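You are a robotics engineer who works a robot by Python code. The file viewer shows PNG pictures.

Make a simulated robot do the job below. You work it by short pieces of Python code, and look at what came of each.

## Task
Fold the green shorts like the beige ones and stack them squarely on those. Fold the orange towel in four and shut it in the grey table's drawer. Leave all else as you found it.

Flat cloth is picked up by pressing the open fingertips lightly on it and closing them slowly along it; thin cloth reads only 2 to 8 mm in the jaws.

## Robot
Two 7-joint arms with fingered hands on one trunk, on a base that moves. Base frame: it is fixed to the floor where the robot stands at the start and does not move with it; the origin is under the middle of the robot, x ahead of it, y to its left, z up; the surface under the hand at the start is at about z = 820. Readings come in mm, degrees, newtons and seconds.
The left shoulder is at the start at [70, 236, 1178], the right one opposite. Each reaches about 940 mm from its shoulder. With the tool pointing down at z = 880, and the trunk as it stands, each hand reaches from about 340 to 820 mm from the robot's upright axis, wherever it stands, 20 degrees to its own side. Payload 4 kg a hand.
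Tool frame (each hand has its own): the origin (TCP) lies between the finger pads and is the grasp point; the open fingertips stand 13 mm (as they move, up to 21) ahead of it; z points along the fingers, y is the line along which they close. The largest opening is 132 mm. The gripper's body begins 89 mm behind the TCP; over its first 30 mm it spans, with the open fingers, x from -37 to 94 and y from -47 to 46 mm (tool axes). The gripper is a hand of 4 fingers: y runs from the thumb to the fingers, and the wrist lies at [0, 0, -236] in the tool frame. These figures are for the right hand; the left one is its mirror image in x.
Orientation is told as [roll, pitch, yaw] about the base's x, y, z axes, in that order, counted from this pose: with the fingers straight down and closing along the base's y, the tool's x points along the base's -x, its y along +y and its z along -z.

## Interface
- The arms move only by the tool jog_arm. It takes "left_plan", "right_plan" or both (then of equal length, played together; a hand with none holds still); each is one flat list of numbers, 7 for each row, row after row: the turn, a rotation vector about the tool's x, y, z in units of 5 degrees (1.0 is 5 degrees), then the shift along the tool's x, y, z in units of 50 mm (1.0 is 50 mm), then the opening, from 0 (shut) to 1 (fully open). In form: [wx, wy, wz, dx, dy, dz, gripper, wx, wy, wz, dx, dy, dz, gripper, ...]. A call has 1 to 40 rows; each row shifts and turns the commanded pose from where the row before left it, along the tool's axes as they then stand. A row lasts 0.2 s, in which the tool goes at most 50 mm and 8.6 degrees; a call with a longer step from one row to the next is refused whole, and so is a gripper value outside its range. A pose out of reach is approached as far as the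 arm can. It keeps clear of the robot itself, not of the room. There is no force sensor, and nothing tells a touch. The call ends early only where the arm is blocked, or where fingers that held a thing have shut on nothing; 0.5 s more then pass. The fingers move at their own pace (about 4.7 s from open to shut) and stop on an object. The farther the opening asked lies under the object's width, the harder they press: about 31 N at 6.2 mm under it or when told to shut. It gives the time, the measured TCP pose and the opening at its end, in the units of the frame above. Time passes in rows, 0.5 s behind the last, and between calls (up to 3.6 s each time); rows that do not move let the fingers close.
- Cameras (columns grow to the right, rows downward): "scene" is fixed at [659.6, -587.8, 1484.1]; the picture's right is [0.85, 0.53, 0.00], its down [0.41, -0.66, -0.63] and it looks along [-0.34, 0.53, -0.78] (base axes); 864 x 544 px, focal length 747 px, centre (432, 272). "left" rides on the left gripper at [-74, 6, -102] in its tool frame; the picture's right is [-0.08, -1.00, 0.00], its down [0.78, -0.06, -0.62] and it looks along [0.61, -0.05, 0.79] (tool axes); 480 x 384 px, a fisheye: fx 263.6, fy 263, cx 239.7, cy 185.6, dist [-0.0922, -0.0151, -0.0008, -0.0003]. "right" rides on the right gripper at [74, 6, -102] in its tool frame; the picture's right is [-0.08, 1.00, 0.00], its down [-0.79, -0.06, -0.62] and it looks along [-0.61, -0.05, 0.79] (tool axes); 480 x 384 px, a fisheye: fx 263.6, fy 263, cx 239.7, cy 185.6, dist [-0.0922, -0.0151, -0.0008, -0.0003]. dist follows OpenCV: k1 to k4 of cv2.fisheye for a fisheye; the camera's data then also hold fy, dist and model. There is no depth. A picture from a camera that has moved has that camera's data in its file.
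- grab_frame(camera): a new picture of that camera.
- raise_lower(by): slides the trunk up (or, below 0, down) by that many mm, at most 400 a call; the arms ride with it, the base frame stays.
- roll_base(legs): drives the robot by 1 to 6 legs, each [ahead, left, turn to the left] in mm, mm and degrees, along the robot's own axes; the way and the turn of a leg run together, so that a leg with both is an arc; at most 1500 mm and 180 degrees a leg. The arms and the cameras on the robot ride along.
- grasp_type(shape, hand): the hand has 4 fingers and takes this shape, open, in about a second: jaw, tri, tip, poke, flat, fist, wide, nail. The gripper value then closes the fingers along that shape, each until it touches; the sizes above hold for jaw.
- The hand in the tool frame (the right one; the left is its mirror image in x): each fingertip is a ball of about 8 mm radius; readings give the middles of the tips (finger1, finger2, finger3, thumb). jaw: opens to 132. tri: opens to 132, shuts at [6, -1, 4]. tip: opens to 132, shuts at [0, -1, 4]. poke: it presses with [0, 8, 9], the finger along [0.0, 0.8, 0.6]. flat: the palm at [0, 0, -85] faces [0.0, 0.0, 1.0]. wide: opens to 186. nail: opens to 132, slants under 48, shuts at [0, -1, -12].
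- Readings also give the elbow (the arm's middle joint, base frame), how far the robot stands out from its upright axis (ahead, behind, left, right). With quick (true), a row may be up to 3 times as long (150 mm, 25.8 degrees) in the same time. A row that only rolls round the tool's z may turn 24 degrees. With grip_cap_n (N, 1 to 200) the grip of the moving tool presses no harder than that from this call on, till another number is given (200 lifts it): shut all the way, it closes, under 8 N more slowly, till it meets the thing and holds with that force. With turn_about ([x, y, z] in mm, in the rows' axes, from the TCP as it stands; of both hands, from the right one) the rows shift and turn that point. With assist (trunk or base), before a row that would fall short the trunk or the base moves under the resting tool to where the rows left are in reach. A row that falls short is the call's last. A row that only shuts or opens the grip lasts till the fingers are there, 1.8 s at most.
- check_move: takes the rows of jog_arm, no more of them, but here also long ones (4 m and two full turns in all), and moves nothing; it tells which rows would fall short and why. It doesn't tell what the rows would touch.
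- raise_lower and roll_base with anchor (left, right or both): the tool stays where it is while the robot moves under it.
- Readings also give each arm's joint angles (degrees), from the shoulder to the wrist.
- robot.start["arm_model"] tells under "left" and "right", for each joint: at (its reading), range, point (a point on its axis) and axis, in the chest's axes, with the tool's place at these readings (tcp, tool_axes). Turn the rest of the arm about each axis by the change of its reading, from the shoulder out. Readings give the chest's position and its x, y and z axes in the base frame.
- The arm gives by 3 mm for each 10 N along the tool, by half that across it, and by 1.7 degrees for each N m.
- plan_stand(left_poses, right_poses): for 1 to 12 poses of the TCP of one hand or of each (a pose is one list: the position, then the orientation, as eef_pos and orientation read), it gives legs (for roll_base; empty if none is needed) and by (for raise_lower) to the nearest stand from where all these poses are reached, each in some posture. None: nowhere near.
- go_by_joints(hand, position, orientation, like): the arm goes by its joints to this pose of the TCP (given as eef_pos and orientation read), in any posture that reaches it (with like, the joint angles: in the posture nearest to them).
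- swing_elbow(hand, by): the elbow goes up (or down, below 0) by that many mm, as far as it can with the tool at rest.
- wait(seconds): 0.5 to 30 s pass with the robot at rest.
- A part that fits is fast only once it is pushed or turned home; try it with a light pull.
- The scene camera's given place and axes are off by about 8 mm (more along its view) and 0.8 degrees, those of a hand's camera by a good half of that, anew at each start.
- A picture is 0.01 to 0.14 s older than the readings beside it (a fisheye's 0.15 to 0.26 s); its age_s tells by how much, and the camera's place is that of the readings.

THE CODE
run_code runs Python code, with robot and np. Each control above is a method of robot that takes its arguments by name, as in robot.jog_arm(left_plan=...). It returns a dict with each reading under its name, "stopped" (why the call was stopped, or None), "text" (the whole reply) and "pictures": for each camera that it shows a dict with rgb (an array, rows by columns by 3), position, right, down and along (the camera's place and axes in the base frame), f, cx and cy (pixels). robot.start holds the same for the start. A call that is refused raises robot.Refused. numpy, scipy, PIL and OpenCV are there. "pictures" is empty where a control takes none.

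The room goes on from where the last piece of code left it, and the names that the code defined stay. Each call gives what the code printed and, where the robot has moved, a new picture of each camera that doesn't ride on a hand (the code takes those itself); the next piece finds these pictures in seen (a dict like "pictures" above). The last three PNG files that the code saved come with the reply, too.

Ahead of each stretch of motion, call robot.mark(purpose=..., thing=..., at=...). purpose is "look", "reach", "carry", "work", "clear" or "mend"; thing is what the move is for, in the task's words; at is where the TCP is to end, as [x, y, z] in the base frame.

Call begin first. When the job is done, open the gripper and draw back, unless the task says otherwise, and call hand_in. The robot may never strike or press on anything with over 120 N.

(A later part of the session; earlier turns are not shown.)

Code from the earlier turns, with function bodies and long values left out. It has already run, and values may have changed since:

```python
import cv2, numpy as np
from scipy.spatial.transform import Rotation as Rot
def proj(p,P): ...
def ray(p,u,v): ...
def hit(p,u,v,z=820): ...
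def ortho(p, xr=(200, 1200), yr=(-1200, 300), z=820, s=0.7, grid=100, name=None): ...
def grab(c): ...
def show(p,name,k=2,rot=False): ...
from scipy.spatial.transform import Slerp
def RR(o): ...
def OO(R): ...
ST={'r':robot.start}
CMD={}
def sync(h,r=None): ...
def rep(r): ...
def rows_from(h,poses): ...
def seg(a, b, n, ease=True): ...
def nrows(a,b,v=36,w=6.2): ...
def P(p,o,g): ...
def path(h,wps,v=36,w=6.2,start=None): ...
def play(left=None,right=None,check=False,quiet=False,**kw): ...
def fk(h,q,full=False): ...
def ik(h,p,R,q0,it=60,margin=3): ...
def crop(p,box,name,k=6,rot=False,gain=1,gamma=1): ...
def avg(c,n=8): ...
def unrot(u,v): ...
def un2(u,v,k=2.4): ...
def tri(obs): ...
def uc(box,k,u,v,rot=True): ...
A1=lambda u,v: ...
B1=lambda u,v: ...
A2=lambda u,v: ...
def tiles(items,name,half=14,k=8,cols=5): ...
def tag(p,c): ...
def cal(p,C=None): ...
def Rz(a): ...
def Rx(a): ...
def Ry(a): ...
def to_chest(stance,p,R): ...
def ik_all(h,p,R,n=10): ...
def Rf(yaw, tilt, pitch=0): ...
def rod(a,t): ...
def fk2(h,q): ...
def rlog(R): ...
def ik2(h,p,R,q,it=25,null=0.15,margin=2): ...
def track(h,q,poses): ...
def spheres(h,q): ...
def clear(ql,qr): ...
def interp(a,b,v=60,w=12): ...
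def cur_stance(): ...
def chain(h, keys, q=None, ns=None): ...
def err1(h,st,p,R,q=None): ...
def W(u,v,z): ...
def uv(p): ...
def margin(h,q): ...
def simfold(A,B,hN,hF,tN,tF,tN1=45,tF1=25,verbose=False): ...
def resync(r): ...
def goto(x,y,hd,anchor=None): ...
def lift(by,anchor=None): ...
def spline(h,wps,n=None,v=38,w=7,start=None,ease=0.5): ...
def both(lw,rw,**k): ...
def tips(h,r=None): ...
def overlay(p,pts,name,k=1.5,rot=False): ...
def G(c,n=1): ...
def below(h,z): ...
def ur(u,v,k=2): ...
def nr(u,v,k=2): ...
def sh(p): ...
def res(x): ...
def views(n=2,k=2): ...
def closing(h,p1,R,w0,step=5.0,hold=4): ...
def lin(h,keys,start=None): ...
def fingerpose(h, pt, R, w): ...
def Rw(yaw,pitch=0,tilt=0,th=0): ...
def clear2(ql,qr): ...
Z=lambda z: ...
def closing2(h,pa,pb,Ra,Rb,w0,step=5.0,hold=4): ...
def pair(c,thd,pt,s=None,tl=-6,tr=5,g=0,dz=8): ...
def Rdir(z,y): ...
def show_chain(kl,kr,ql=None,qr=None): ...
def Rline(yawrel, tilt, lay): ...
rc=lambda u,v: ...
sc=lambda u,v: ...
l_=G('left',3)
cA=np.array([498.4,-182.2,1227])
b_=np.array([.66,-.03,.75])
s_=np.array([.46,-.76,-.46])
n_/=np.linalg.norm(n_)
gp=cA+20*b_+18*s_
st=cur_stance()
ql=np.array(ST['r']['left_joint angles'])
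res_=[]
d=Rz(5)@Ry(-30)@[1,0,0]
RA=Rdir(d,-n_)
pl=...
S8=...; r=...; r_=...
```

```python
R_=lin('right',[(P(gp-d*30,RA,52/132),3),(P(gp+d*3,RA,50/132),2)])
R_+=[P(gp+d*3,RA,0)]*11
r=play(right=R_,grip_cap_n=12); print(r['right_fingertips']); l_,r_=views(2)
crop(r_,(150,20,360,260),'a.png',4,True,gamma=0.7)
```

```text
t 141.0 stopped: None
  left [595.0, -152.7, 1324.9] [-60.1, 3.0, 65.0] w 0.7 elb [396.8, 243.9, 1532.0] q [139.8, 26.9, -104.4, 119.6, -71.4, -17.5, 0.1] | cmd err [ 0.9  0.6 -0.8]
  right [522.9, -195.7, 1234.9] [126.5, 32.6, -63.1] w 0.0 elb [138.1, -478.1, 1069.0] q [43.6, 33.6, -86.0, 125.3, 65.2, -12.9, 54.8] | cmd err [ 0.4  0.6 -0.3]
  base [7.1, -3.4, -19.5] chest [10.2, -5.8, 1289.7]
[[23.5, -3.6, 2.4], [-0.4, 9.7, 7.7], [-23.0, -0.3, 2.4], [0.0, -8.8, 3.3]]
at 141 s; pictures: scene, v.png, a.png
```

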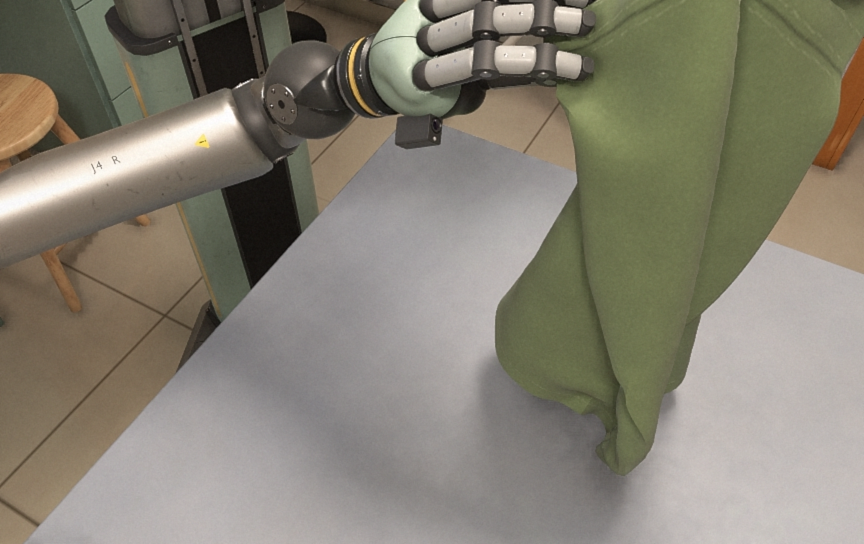

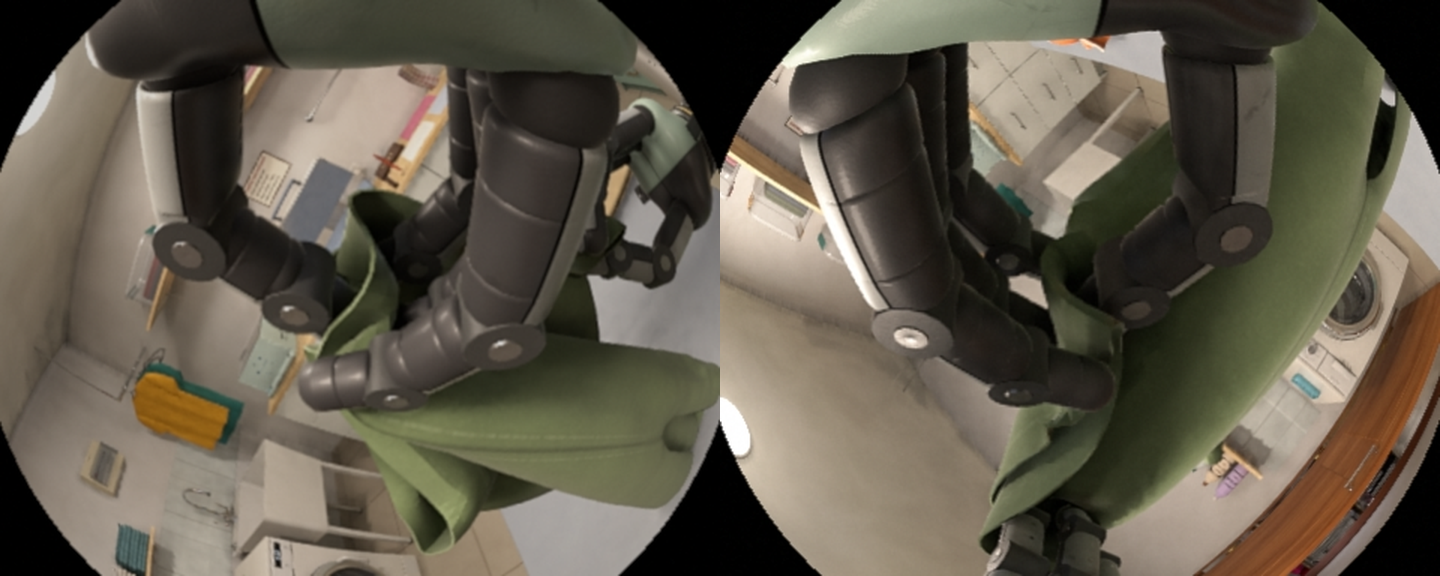

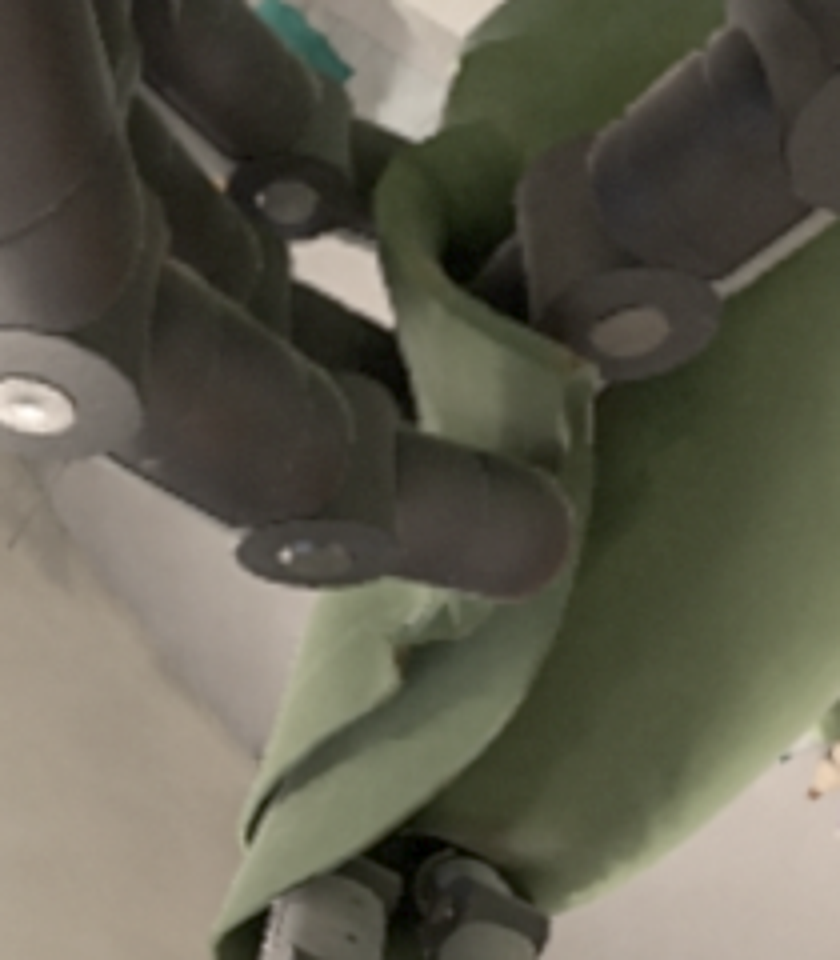

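```python
hd=-19.5
def rel(x,y,z):
    bx,by,bh=ST['r']['robot x, y, heading']; return Rz(bh)@np.array([x,y,0.])+[bx,by,z]
def reld(v): return Rz(ST['r']['robot x, y, heading'][2])@np.array(v,float)
p,R,g=CMD['left']
L=lin('left',[((p,R,0.5),9)])
pL1=rel(520,330,1170); RL1=Rdir(reld([.35,-.6,-.7]),reld([-1,0,0]))
L+=spline('left',[P(p+reld([-60,70,-5]),Rw(90,-35,-15,hd),.6),P(pL1,RL1,.6)],start=L[-1])
RH=Rdir(reld([.3,.95,-.1]),reld([1,0,0])); print(RH[:,0].round(2))
R_=[tuple(CMD['right'])]*12
R_+=spline('right',[P(rel(560,-50,1400),RH,0)])
print(len(L),len(R_)); r=play(left=L,right=R_,check=True)
for q,e,e2 in chain('right',[(cur_stance(),rel(560,-50,1400),RH)]): print(q.round(),e,e2)
```

```text
[0.03 0.1  0.99]
20 25
every row is in reach
left fingertips at the last pose, as now bent (base frame): [[618.0, 151.0, 1156.0], [593.0, 132.0, 1160.0], [600.0, 116.0, 1181.0], [609.0, 135.0, 1169.0]]
right fingertips at the last pose, as now bent (base frame): [[517.0, -230.0, 1422.0], [531.0, -237.0, 1399.0], [519.0, -237.0, 1376.0], [514.0, -229.0, 1399.0]]
[ 62.  31.  -9. 108. -75.   8. 170.] 0.548097524438115 0.06436094670453171
at 141 s; pictures: scene
```

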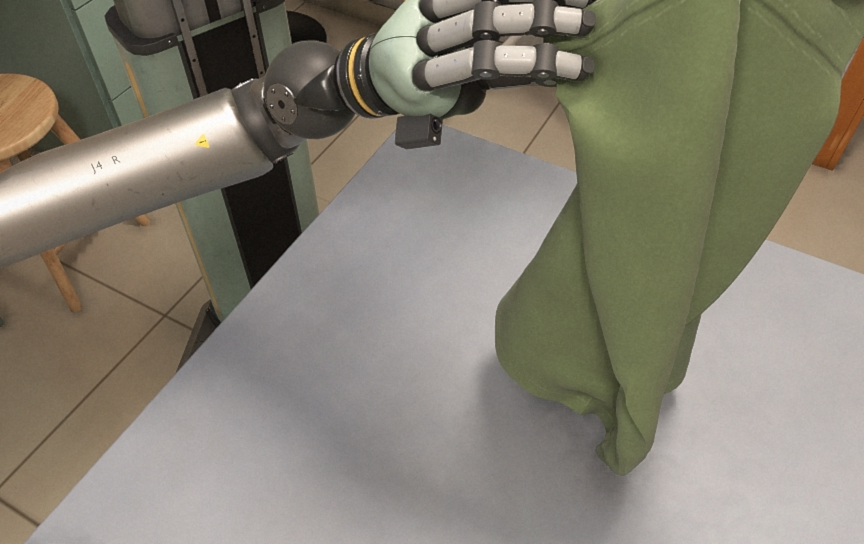

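```python
def Rfwd(h,inw,down,roll=0,heading=0):
    # hand pointing ahead, turned inward by inw, dipped by down; camera on top
    sg=1 if h=='right' else -1
    z=Rz(heading+sg*inw)@Ry(down)@[1,0,0]; y=Rz(heading+sg*inw)@np.array([0,-sg,0.])
    return Rdir(z,y)@Rz(roll*sg)
st=cur_stance(); s2=(60,-215,3,1290)
for inw,roll in [(45,0),(45,30),(45,-30),(25,0)]:
    kr=[(st,rel(560,-50,1400),Rfwd('right',inw,0,roll,hd)),(s2,np.array([560,-395,1340]),Rfwd('right',inw,10,roll,3)),(s2,np.array([560,-395,1100]),Rfwd('right',inw,30,roll,3)),(s2,np.array([780,-395,865]),Rfwd('right',inw,45,roll,3))]
    kl=[(st,rel(540,120,1050),Rfwd('left',inw,20,roll,hd)),(s2,np.array([560,-35,1340]),Rfwd('left',inw,10,roll,3)),(s2,np.array([560,-35,1100]),Rfwd('left',inw,30,roll,3)),(s2,np.array([780,-35,865]),Rfwd('left',inw,45,roll,3))]
    print(inw,roll,Rfwd('right',inw,0,roll,0)[:,0].round(2)); show_chain(kl,kr)
```

```text
45 0 [0. 0. 1.]
  L [ 121.   57. -145.  131.    4.  -21. -170.] 60 60  R [ 48.   8.   7. 127. -82. -33. 170.] 32 32 (227, (17, 16))
  L [ 143.   85. -119.  139.  -24.   -2. -159.] 47 0  R [ 29.  38.  29. 130. -82.   5. 170.] 59 58 (320, (16, 16))
  L [ 134.   71. -145.  138.  -16.  -14. -170.] 18 18  R [  5.  47.  18. 136. -76.  -9. 169.] 44 0 (294, (16, 16))
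  L [  91.   30. -138.   74.    1.    6. -168.] 20 0  R [ 37.  32. -25.  68. -59. -17. 126.] 0 0 (296, (16, 16))
45 30 [ 0.35 -0.35  0.87]
  L [  87.   72. -118.  130.    8.  -15. -166.] 0 0  R [ 39. -21.  17. 128. -82. -49. 170.] 79 79 (227, (16, 4))
  L [ 111.   86.  -86.  139.  -27.   -2. -129.] 0 0  R [ 22.  19.  34. 126. -82.   1. 170.] 143 143 (324, (16, 16))
  L [  90.   81.  -98.  138.  -24.  -13. -149.] 0 0  R [ -1.  24.  29. 130. -82. -11. 170.] 126 69 (312, (16, 16))
  L [  77.   37. -106.   73.  -19.    4. -159.] 0 0  R [ 34.  24.  -8.  66. -65. -29. 146.] 49 0 (296, (16, 16))
45 -30 [-0.35  0.35  0.87]
  L [ 130.   38. -145.  138.  -10.  -41. -170.] 117 117  R [ 92.  63. -66. 132. -26. -21. 170.] 0 0 (182, (17, 16))
  L [ 168.   68. -145.  141.  -18.  -10. -170.] 106 55  R [ 79.  98. -56. 139. -22.   9. 167.] 1 0 (271, (16, 16))
  L [ 143.   51. -145.  142.  -23.  -23. -170.] 83 83  R [ 64.  92. -72. 138. -23.  -4. 145.] 0 0 (260, (16, 16))
  L [  98.   18. -145.   74.   -5.    2. -170.] 100 98  R [ 60.  47. -77.  74. -34.   3. 123.] 0 0 (255, (16, 16))
25 0 [0. 0. 1.]
  L [ 114.   50. -145.  138.   13.  -52. -170.] 34 34  R [ 37. -21. -15. 138.  20. -90.  64.] 1 0 (191, (13, 6))
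  L [  67.   53.  -18.  142.  -82.  -26. -139.] 40 30  R [  43.  -21.   11.  142.   32. -113.   34.] 62 62 (285, (16, 16))
  L [  22.   39.   -7.  142.  -82.  -44. -165.] 38 16  R [  12.    6.   -6.  142.   82. -113.    4.] 64 25 (295, (16, 16))
  L [  79.   36. -112.   82.  -18.  -18. -168.] 1 0  R [ 27. -21.  38.  85. -21. -71.  50.] 43 0 (288, (16, 16))
at 141 s; pictures: none, as the robot has not moved
```

```python
RH=Rfwd('right',50,5,-55,hd)
R_=[tuple(CMD['right'])]*12
R_+=spline('right',[P(rel(580,-40,1400),RH,0)],v=30)
print(len(L),len(R_)); r=play(left=L,right=R_,check=True)
for q,e,e2 in chain('right',[(cur_stance(),rel(580,-40,1400),RH)]): print(q.round(),e,e2)
if 'fall short' not in r['text']:
    r=play(left=L,right=R_); l_,r_=views(2)
```

```text
20 19
every row is in reach
left fingertips at the last pose, as now bent (base frame): [[618.0, 151.0, 1156.0], [593.0, 132.0, 1160.0], [600.0, 116.0, 1181.0], [609.0, 135.0, 1169.0]]
right fingertips at the last pose, as now bent (base frame): [[532.0, -214.0, 1409.0], [550.0, -235.0, 1407.0], [551.0, -250.0, 1386.0], [541.0, -229.0, 1393.0]]
[ 96.  59. -68. 124. -30. -10. 144.] 0.09438366609642028 0.07071897920921422
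t 147.0 stopped: None
  left [607.1, 135.1, 1168.8] [-21.0, 40.6, 70.3] w 78.1 elb [317.9, 499.0, 1317.0] q [124.1, 85.2, -106.5, 110.4, -63.7, 30.9, -43.6] | cmd err [-0.3  1.  -1.2]
  right [540.5, -234.2, 1398.8] [83.9, 35.0, -63.2] w 0.0 elb [85.1, -584.0, 1327.8] q [97.4, 59.4, -69.0, 125.1, -29.8, -10.7, 145.0] | cmd err [ 0.   0.5 -1.2]
  base [7.1, -3.4, -19.5] chest [10.1, -4.9, 1290.4]
at 147 s; pictures: scene, v.png
```

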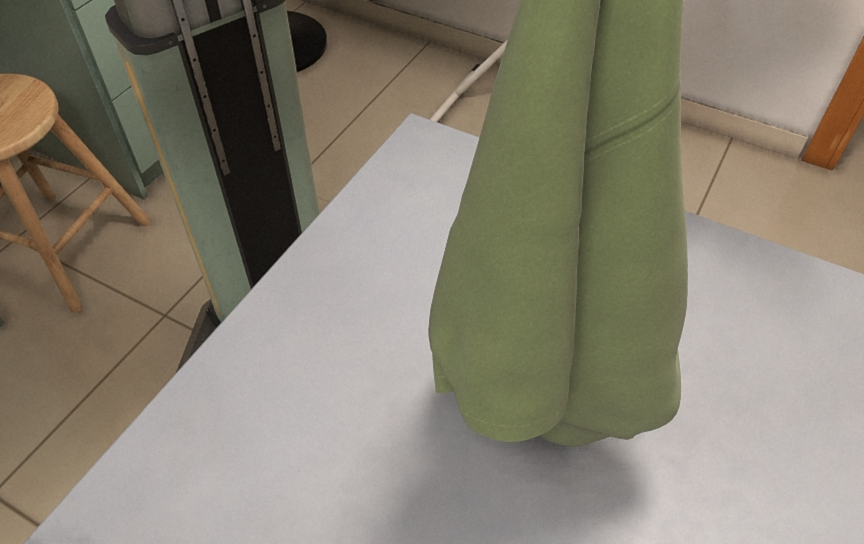

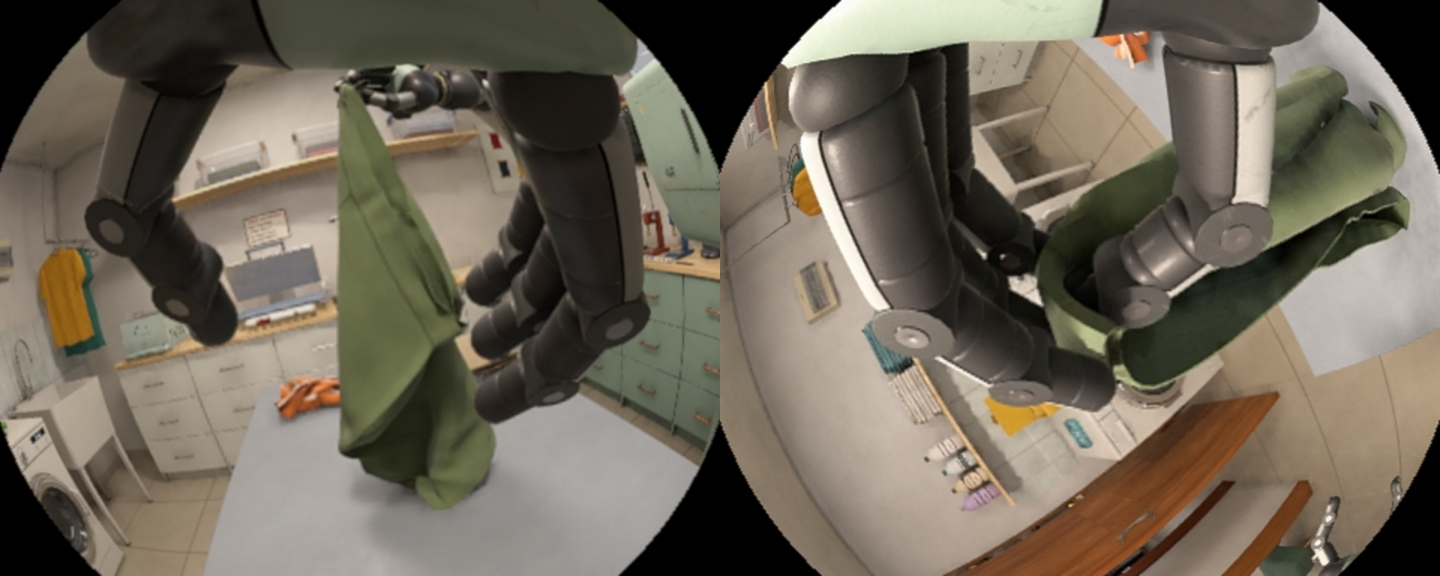

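```python
l_=G('left',8); r_=G('right',8)
crop(l_,(140,90,290,290),'a.png',5,True,gamma=0.6); crop(r_,(10,180,150,320),'b.png',7,True,gamma=0.6)
```

```text
at 151 s; pictures: a.png, b.png
```

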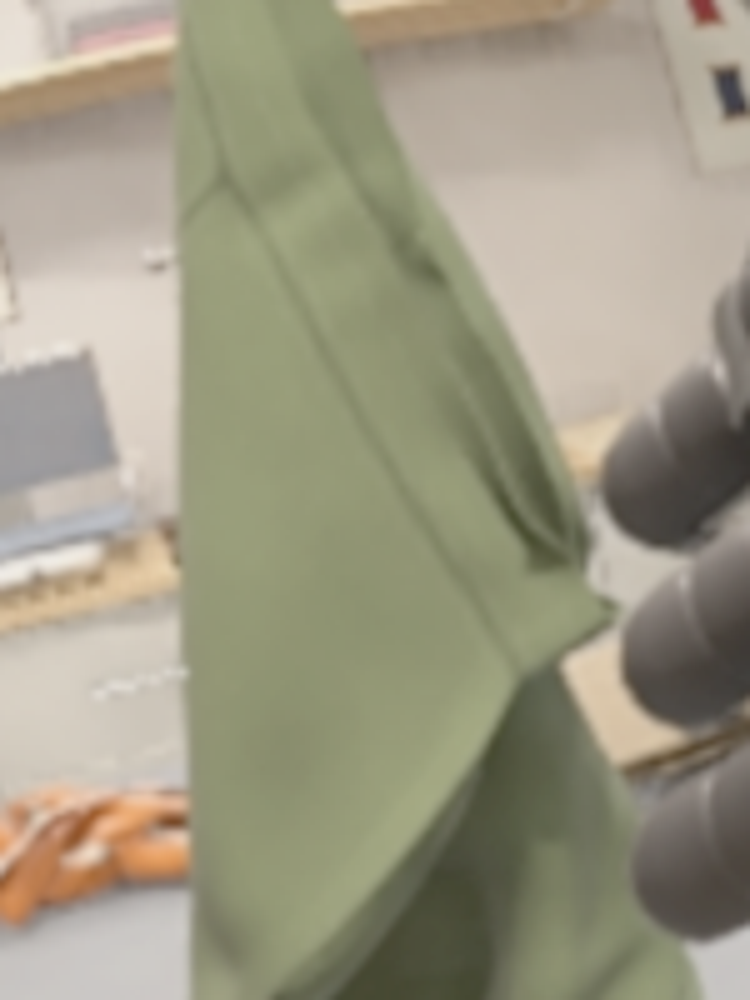

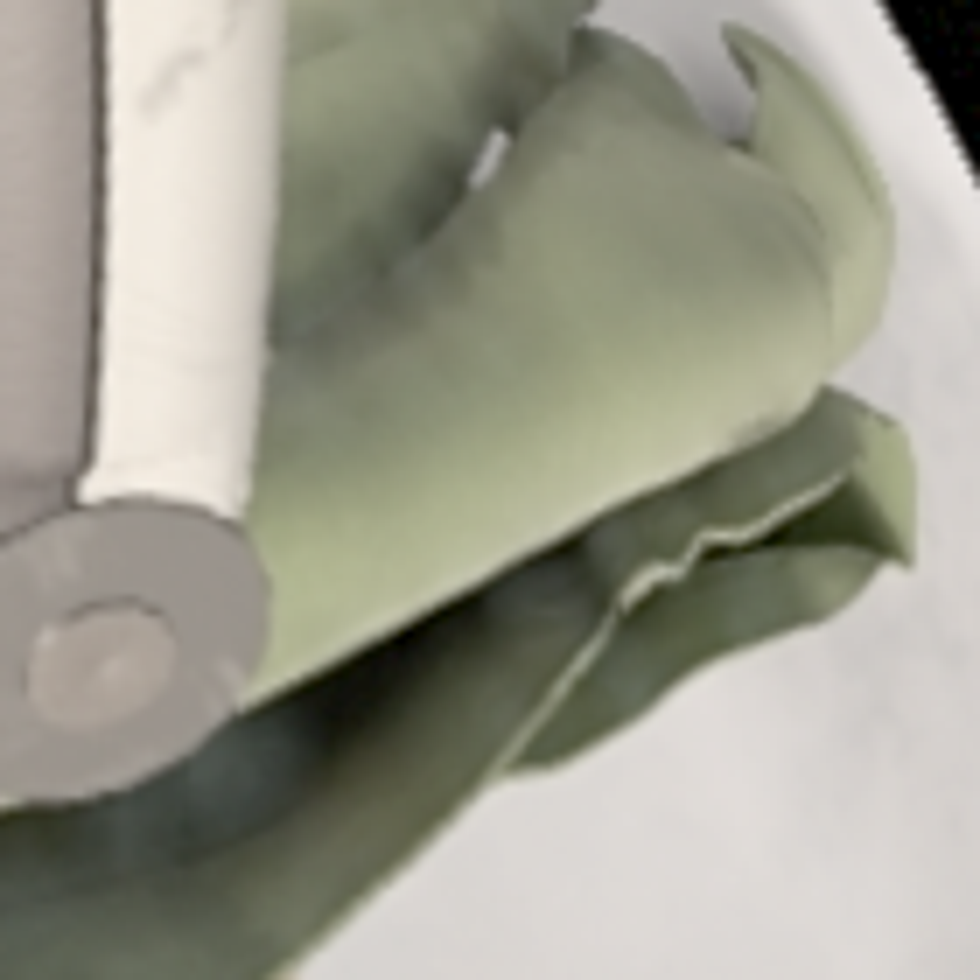

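```python
lc=lambda u,v:(l_,uc((140,90,290,290),5,u,v)); rc=lambda u,v:(r_,uc((10,180,150,320),7,u,v))
for q in [(900,425),(830,385),(912,565),(865,450)]:
    print(q,tri([lc(615,612),rc(*q)]),tri([lc(520,675),rc(*q)]),tri([lc(575,562),rc(*q)]))
print(tri([lc(415,245),rc(500,775)]),tri([lc(415,245),rc(625,605)]))
```

```text
(900, 425) (array([ 480.7, -173.2, 1070.1]), [3.1, 3.1]) (array([ 500.6, -173.8, 1054.2]), [21.2, 21.2]) (array([ 484.3, -177.8, 1089.4]), [9.3, 9.3])
(830, 385) (array([ 486.8, -184.6, 1068.5]), [5.9, 5.9]) (array([ 507.4, -186.5, 1051. ]), [12.2, 12.2]) (array([ 490.2, -189. , 1087.9]), [0.9, 0.9])
(912, 565) (array([ 490.5, -147.6, 1077.8]), [0.6, 0.6]) (array([ 509.5, -147.3, 1062.8]), [17.4, 17.4]) (array([ 493.4, -153.2, 1095.6]), [6.5, 6.5])
(865, 450) (array([ 487.7, -170.9, 1071.8]), [3.0, 3.0]) (array([ 507.7, -171.9, 1055.3]), [14.6, 14.6]) (array([ 490.9, -175.7, 1090.7]), [3.4, 3.4])
(array([ 536.9, -177.8, 1215.4]), [13.7, 13.7]) (array([ 521.3, -191.7, 1209.9]), [0.6, 0.6])
at 151 s; pictures: none, as the robot has not moved
```

```python
gpB=np.array([509,-168,1076.]); st=cur_stance(); qr=np.array(ST['r']['right_joint angles'])
for yaw in [0,-15,-30,-45]:
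  for dn in [15,35,55]:
    dB=Rz(yaw)@Ry(dn)@[1,0,0]; R=Rdir(dB,Rz(yaw)@[0,-1,0]); ch=chain('left',[(st,gpB-dB*80,R),(st,gpB,R)])
    print(yaw,dn,[round(c[1]) for c in ch],[round(c[2]) for c in ch],ch[0][0].round(),clear2(ch[1][0],qr)[0])
```

```text
0 15 [100, 74] [100, 48] [  78.   21. -107.  129.    6. -113.   15.] 228
0 35 [38, 2] [7, 0] [ 140.  -21. -112.  122.  -82.   -1.  154.] 110
0 55 [1, 0] [0, 0] [ 134.   -3. -108.  115.  -79.    7.  132.] 68
-15 15 [60, 17] [42, 0] [  81.   22. -110.  138.    0. -113.   20.] 232
-15 35 [39, 0] [0, 0] [ 138.  -14. -112.  135.  -82.  -16.  151.] 126
-15 55 [1, 0] [1, 0] [ 129.    7. -103.  124.  -79.   -2.  119.] 85
-30 15 [57, 0] [15, 0] [   1.    3.  -68.  142.   82.  -35. -141.] 232
-30 35 [37, 0] [10, 0] [ 130.    1. -112.  142.  -82.  -32.  134.] 159
-30 55 [0, 0] [0, 0] [ 125.   19. -100.  130.  -76.   -8.  101.] 104
-45 15 [51, 1] [38, 0] [  58.   39. -115.  142.   82.  -52.  -80.] 251
-45 35 [31, 0] [28, 0] [ 99.  32. -88. 142. -82. -42.  83.] 191
-45 55 [0, 0] [0, 0] [120.  30. -98. 132. -70. -10.  78.] 127
at 151 s; pictures: none, as the robot has not moved
```

```python
robot.mark(purpose='mend',thing='second waist corner of the green shorts',at=[509,-168,1076])
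dB=Rz(-20)@Ry(55)@[1,0,0]; RB=Rdir(dB,Rz(-20)@[0,-1,0])
pl=spline('left',[P([470,-10,1185],Slerp([0,1],Rot.from_matrix([CMD['left'][1],RB]))(0.7).as_matrix(),.65),P(gpB-dB*85+[-12,0,0],RB,.65)])
r=play(left=pl+[P(gpB,RB,.6)],check=True)
if 'fall short' not in r['text']:
    r=play(left=pl); lold=l_; l_=G('left',4); r_=G('right',4)
    tp=tips('left')+gpB-np.array(r['left_eef_pos'])
    overlay(l_,np.r_[tp,[gpB]],'a.png',2.4,True); overlay(r_,np.r_[tp,[gpB]],'b.png',2.4,True)
```

```text
left hand would fall short: row 6, 7, 8, 9, 10, 11, 12, 13, 14 (row 6: joint 4 at its end (1 is at the shoulder); short by 20.0 mm and 5.0 degrees; another posture of the arm reaches the last pose; with assist the robot looks for a place from which the rows are in reach)
left fingertips at the last pose, as now bent (base frame): [[479.0, -206.0, 1057.0], [496.0, -214.0, 1071.0], [513.0, -220.0, 1084.0], [528.0, -122.0, 1071.0]]
at 151 s; pictures: scene
```

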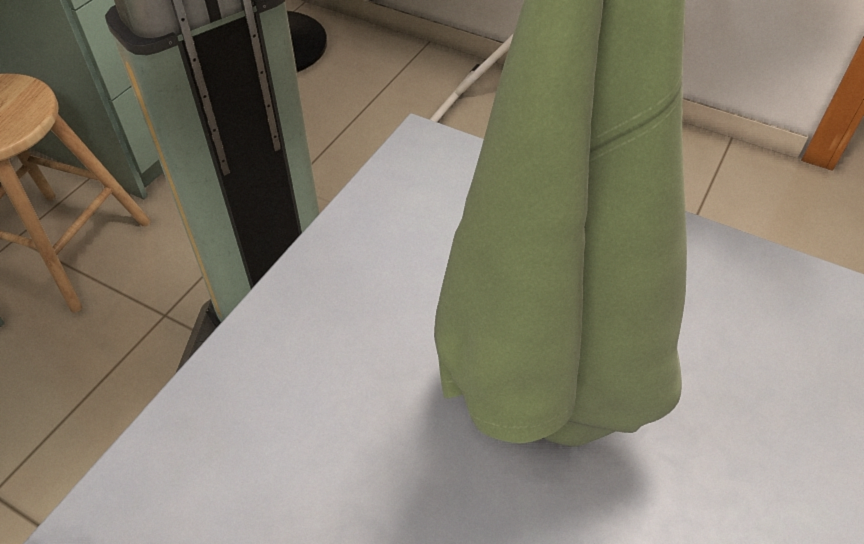

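```python
def Rmix(A,B,s): return Slerp([0,1],Rot.from_matrix([A,B]))(s).as_matrix()
ok=None
for yw,dn,mid in [(-20,58,[500,-30,1130]),(-15,62,[500,-40,1125]),(-25,65,[505,-30,1130])]:
    dB=Rz(yw)@Ry(dn)@[1,0,0]; RB=Rdir(dB,Rz(yw)@[0,-1,0])
    pl=spline('left',[P(mid,Rmix(CMD['left'][1],RB,.6),.65),P(gpB-dB*80+[-18,0,-8],RB,.65)])
    r=play(left=pl+[P(gpB,RB,.6)],check=True)
    if 'fall short' not in r['text']: ok=True; break
print(yw,dn,ok)
if ok:
    r=play(left=pl); lold=l_; l_=G('left',4); r_=G('right',4)
    tp=tips('left')+gpB-np.array(r['left_eef_pos'])
    overlay(l_,np.r_[tp,[gpB]],'a.png',2.4,True); overlay(r_,np.r_[tp,[gpB]],'b.png',2.4,True)
```

```text
left hand would fall short: row 8 (row 8: joint 4, 5 at its end (1 is at the shoulder); short by 21.0 mm and 5.0 degrees; another posture of the arm reaches the last pose; with assist the robot looks for a place from which the rows are in reach)
left fingertips at the last pose, as now bent (base frame): [[478.0, -206.0, 1058.0], [495.0, -214.0, 1071.0], [514.0, -220.0, 1083.0], [528.0, -122.0, 1072.0]]
every row is in reach
left fingertips at the last pose, as now bent (base frame): [[480.0, -208.0, 1059.0], [499.0, -215.0, 1071.0], [519.0, -220.0, 1082.0], [524.0, -121.0, 1072.0]]
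-15 62 True
t 156.5 stopped: None
  left [454.8, -158.1, 1137.7] [0.0, 27.9, 164.7] w 83.6 elb [397.2, 129.0, 1528.1] q [134.9, 8.4, -107.5, 122.6, -70.5, 7.0, 116.5] | cmd err [ 0.1  0.2 -0.9]
  right [540.0, -235.6, 1399.6] [83.9, 35.0, -63.1] w 0.0 elb [84.1, -583.9, 1331.9] q [99.3, 59.5, -70.9, 125.1, -29.1, -10.6, 145.6] | cmd err [-0.5 -0.9 -0.4]
  base [7.1, -3.4, -19.5] chest [10.1, -7.0, 1289.2]
at 157 s; pictures: scene, a.png, b.png
```

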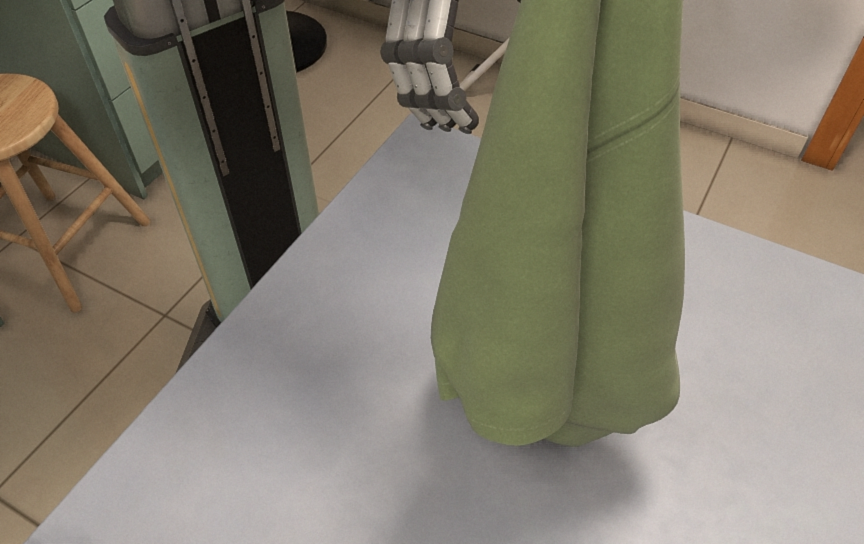

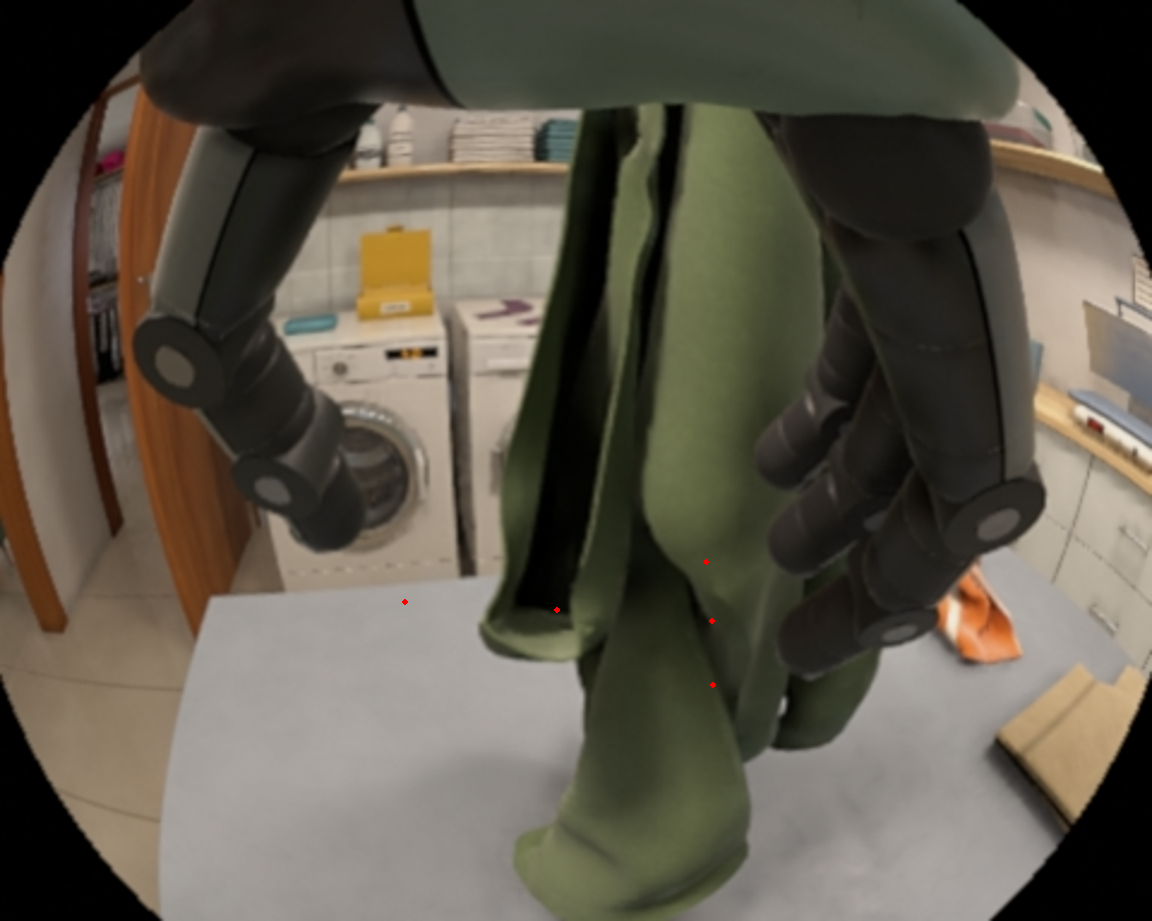

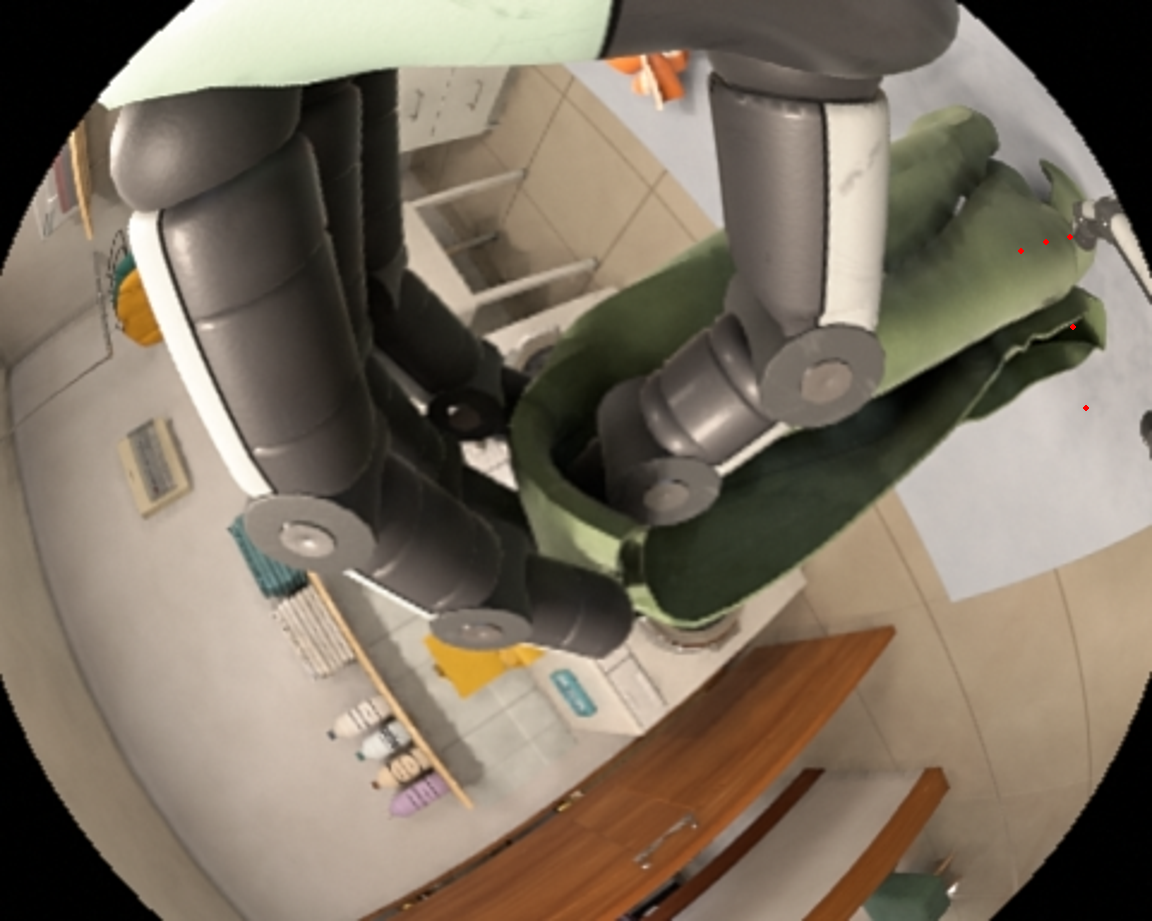

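```python
print(tri([(lold,uc((140,90,290,290),5,615,612)),(l_,ur(483,630,2.4))]),tri([(lold,uc((140,90,290,290),5,615,612)),(l_,ur(560,660,2.4))]))
gpB=np.array([506,-163,1074.])
L=lin('left',[(P(gpB-dB*45+[-8,0,0],RB,58/132),4),(P(gpB,RB,56/132),3)])
L+=[P(gpB,RB,0)]*12
r=play(left=L,grip_cap_n=12); print(r['left_fingertips']); l_,r_=views(2)
crop(l_,(150,20,360,260),'a.png',4,True,gamma=0.6)
```

```text
(array([ 493.6, -142.5, 1080.8]), [1.7, 1.7]) (array([ 486.6, -164.7, 1073.4]), [0.4, 0.4])
t 164.8 stopped: None
  left [506.2, -163.0, 1073.2] [-0.2, 28.0, 164.7] w 0.0 elb [428.9, 117.1, 1486.1] q [126.7, 8.0, -116.1, 116.8, -66.0, -2.6, 110.0] | cmd err [ 0.2  0.  -0.8]
  right [539.7, -235.8, 1399.3] [83.9, 35.0, -63.1] w 0.0 elb [83.0, -584.0, 1332.1] q [99.2, 59.6, -70.8, 125.2, -29.1, -10.6, 145.6] | cmd err [-0.8 -1.1 -0.7]
  base [7.1, -3.4, -19.5] chest [10.3, -7.3, 1289.2]
[[-23.1, -6.4, 1.8], [0.7, 12.4, 7.0], [22.7, -1.3, 3.7], [-0.2, -7.8, 4.4]]
at 165 s; pictures: scene, v.png, a.png
```

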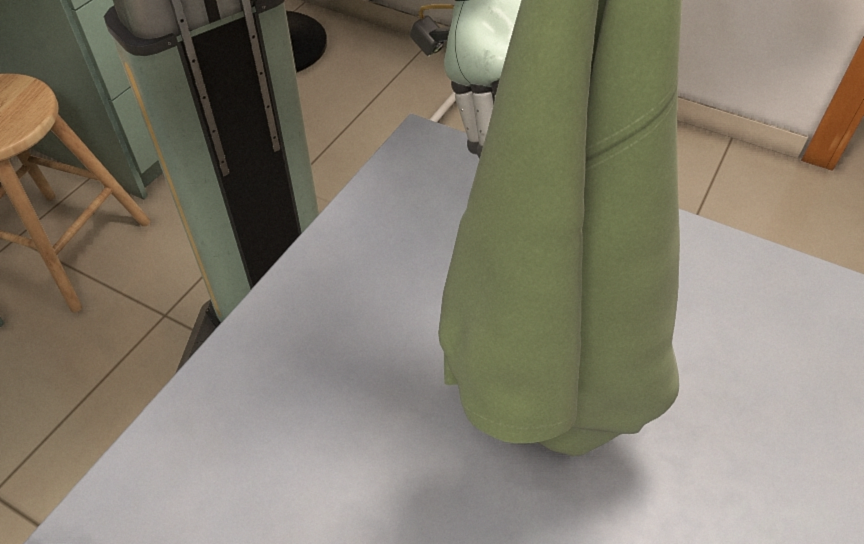

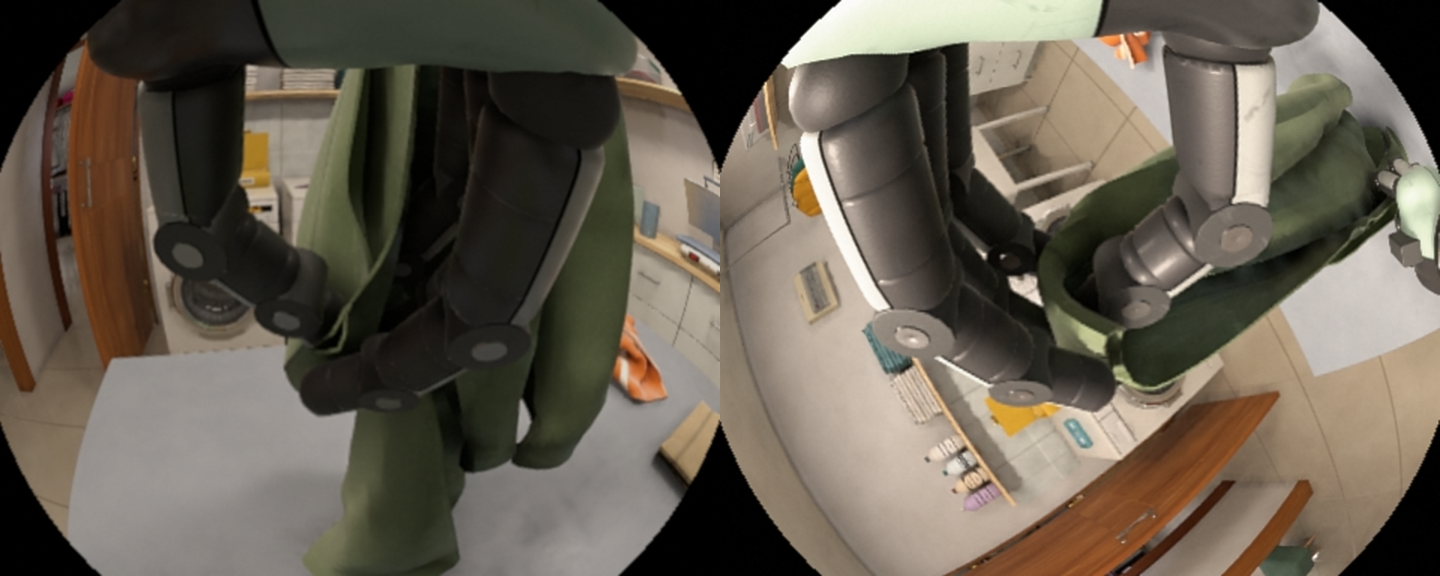

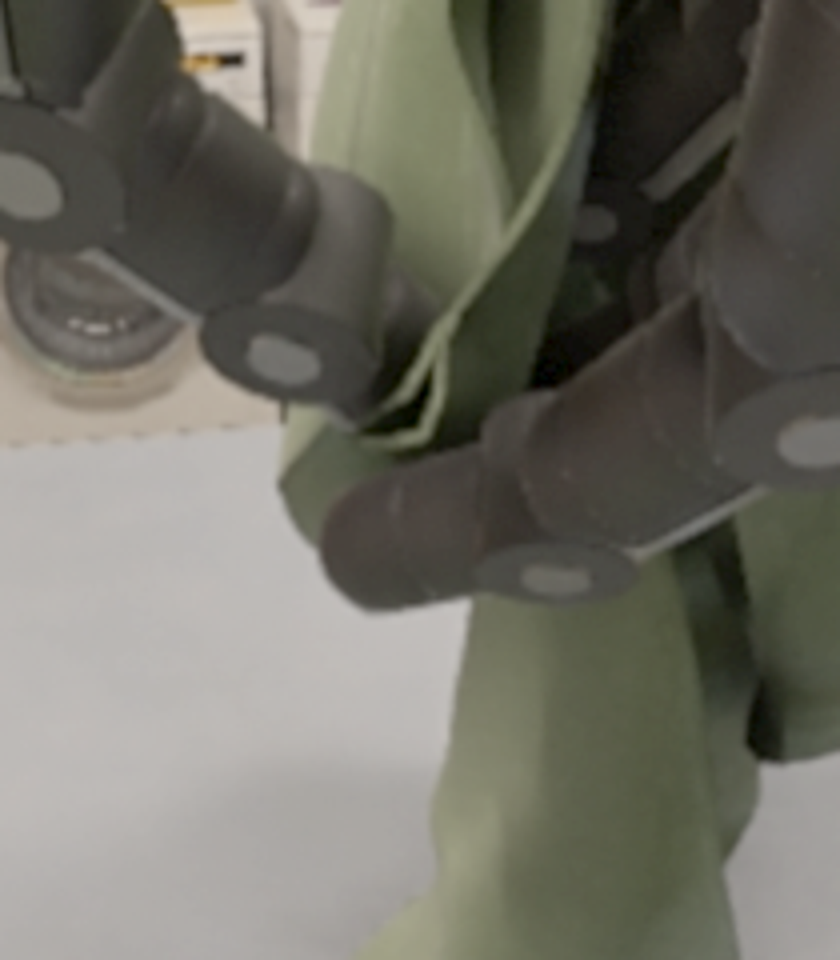

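```python
def pairpath(pl0,pr0,pl1,pr1,RL0,RR0,RL1,RR1,n,g=0,bulge=None):
    pl0,pr0,pl1,pr1=[np.asarray(x,float) for x in (pl0,pr0,pl1,pr1)]
    c0,c1=(pl0+pr0)/2,(pl1+pr1)/2; d0,d1=pl0-pr0,pl1-pr1; l0,l1=np.linalg.norm(d0),np.linalg.norm(d1)
    ax=np.cross(d0/l0,d1/l1); an=np.arctan2(np.linalg.norm(ax),d0@d1/l0/l1); ax=ax/max(np.linalg.norm(ax),1e-9)
    t=np.arange(1,n+1)/n; t=0.5*t+0.5*(0.5-0.5*np.cos(np.pi*t)); L=[];R=[]
    for s in t:
        c=c0+(c1-c0)*s+(0 if bulge is None else np.asarray(bulge)*np.sin(np.pi*s)); dd=Rot.from_rotvec(ax*an*s).as_matrix()@d0/l0*(l0+(l1-l0)*s)
        L.append((c+dd/2,Rmix(RL0,RL1,min(s,1)),g)); R.append((c-dd/2,Rmix(RR0,RR1,min(s,1)),g))
    return dict(left=L,right=R)
def pp(pl1,pr1,RL1,RR1,n,**k): return pairpath(CMD['left'][0],CMD['right'][0],pl1,pr1,CMD['left'][1],CMD['right'][1],RL1,RR1,n,**k)
robot.mark(purpose='mend',thing='spread the green shorts by the waist',at=[float(x) for x in rel(600,150,1350).round()])
RL1=Rw(90,-45,-20,hd); RR1=Rfwd('right',50,20,-55,hd)
pl=pp(rel(600,128,1355),rel(600,-208,1355),RL1,RR1,18)
r=play(**pl,check=True)
if 'fall short' not in r['text']:
    r=play(**pl); l_,r_=views(2)
```

```text
every row is in reach
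left fingertips at the last pose, as now bent (base frame): [[633.0, -66.0, 1351.0], [611.0, -83.0, 1341.0], [606.0, -103.0, 1359.0], [622.0, -86.0, 1356.0]]
right fingertips at the last pose, as now bent (base frame): [[497.0, -378.0, 1362.0], [515.0, -399.0, 1359.0], [510.0, -417.0, 1341.0], [501.0, -395.0, 1347.0]]
t 168.9 stopped: None
  left [615.5, -82.1, 1354.4] [-47.0, 14.1, 55.9] w 0.0 elb [363.0, 359.1, 1513.0] q [150.2, 45.2, -116.1, 112.9, -53.1, 11.5, -21.5] | cmd err [ 0.1  0.9 -0.6]
  right [502.8, -399.8, 1354.4] [66.1, 32.9, -72.9] w 0.0 elb [-3.1, -597.0, 1323.1] q [100.2, 73.9, -68.8, 112.8, -44.7, 18.0, 134.0] | cmd err [-0.5 -0.  -0.6]
  base [7.1, -3.4, -19.5] chest [9.8, -6.5, 1290.0]
at 169 s; pictures: scene, v.png
```

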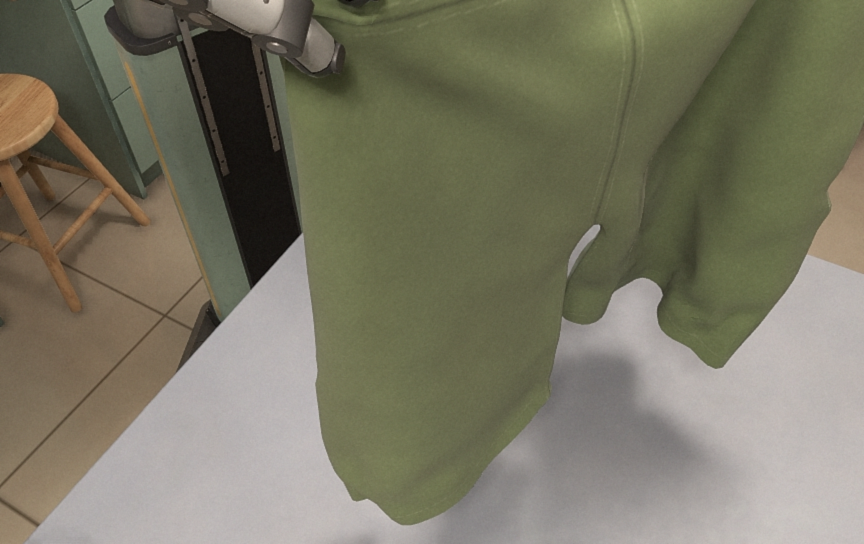

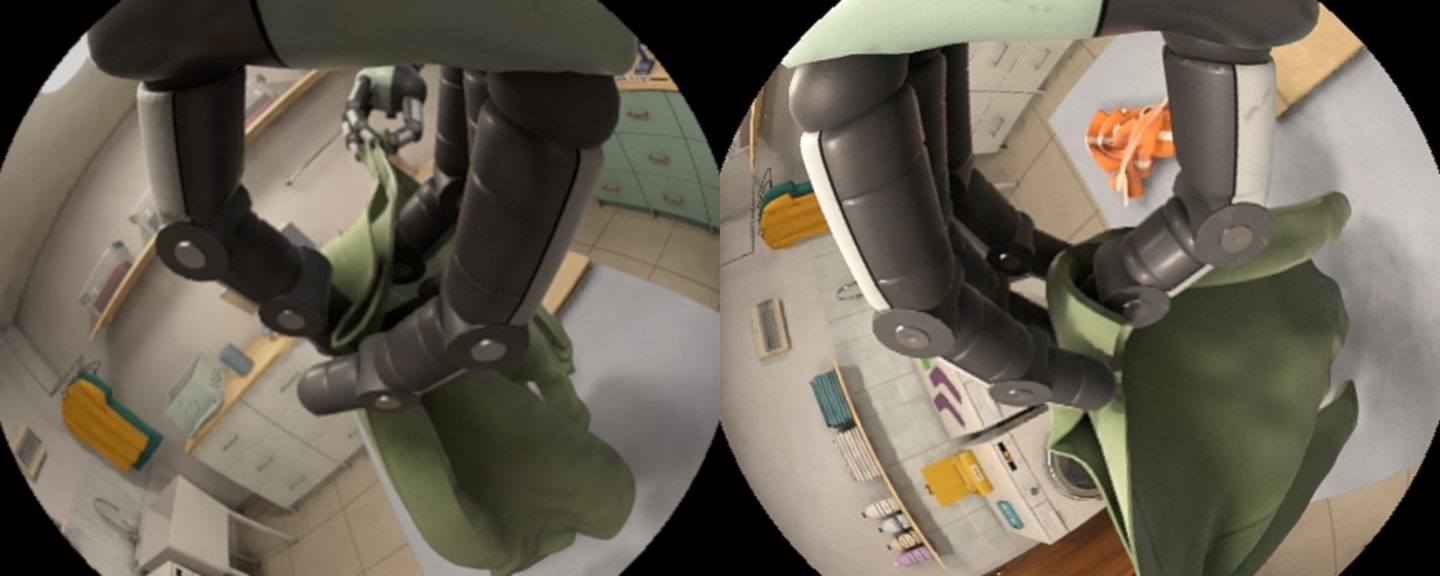

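```python
pl=pp(rel(600,138,1355),rel(600,-218,1355),RL1,RR1,3)
r=play(**pl); l_,r_=views(2)
crop(l_,(60,0,330,340),'a.png',3,True,gamma=0.7);crop(r_,(20,0,300,280),'b.png',3.5,True,gamma=0.7)
```

```text
t 173.6 stopped: None
  left [618.6, -74.0, 1353.9] [-46.8, 13.9, 56.0] w 0.0 elb [362.0, 364.1, 1509.1] q [150.3, 46.2, -116.4, 112.8, -53.5, 11.9, -22.7] | cmd err [-0.2 -0.4 -1.1]
  right [499.8, -407.7, 1353.7] [66.1, 32.8, -72.8] w 0.0 elb [-8.0, -597.0, 1321.9] q [99.9, 74.7, -68.6, 112.1, -44.8, 19.3, 133.0] | cmd err [-0.1  1.5 -1.3]
  base [7.1, -3.4, -19.5] chest [9.8, -6.5, 1290.0]
at 174 s; pictures: scene, v.png, a.png, b.png
```

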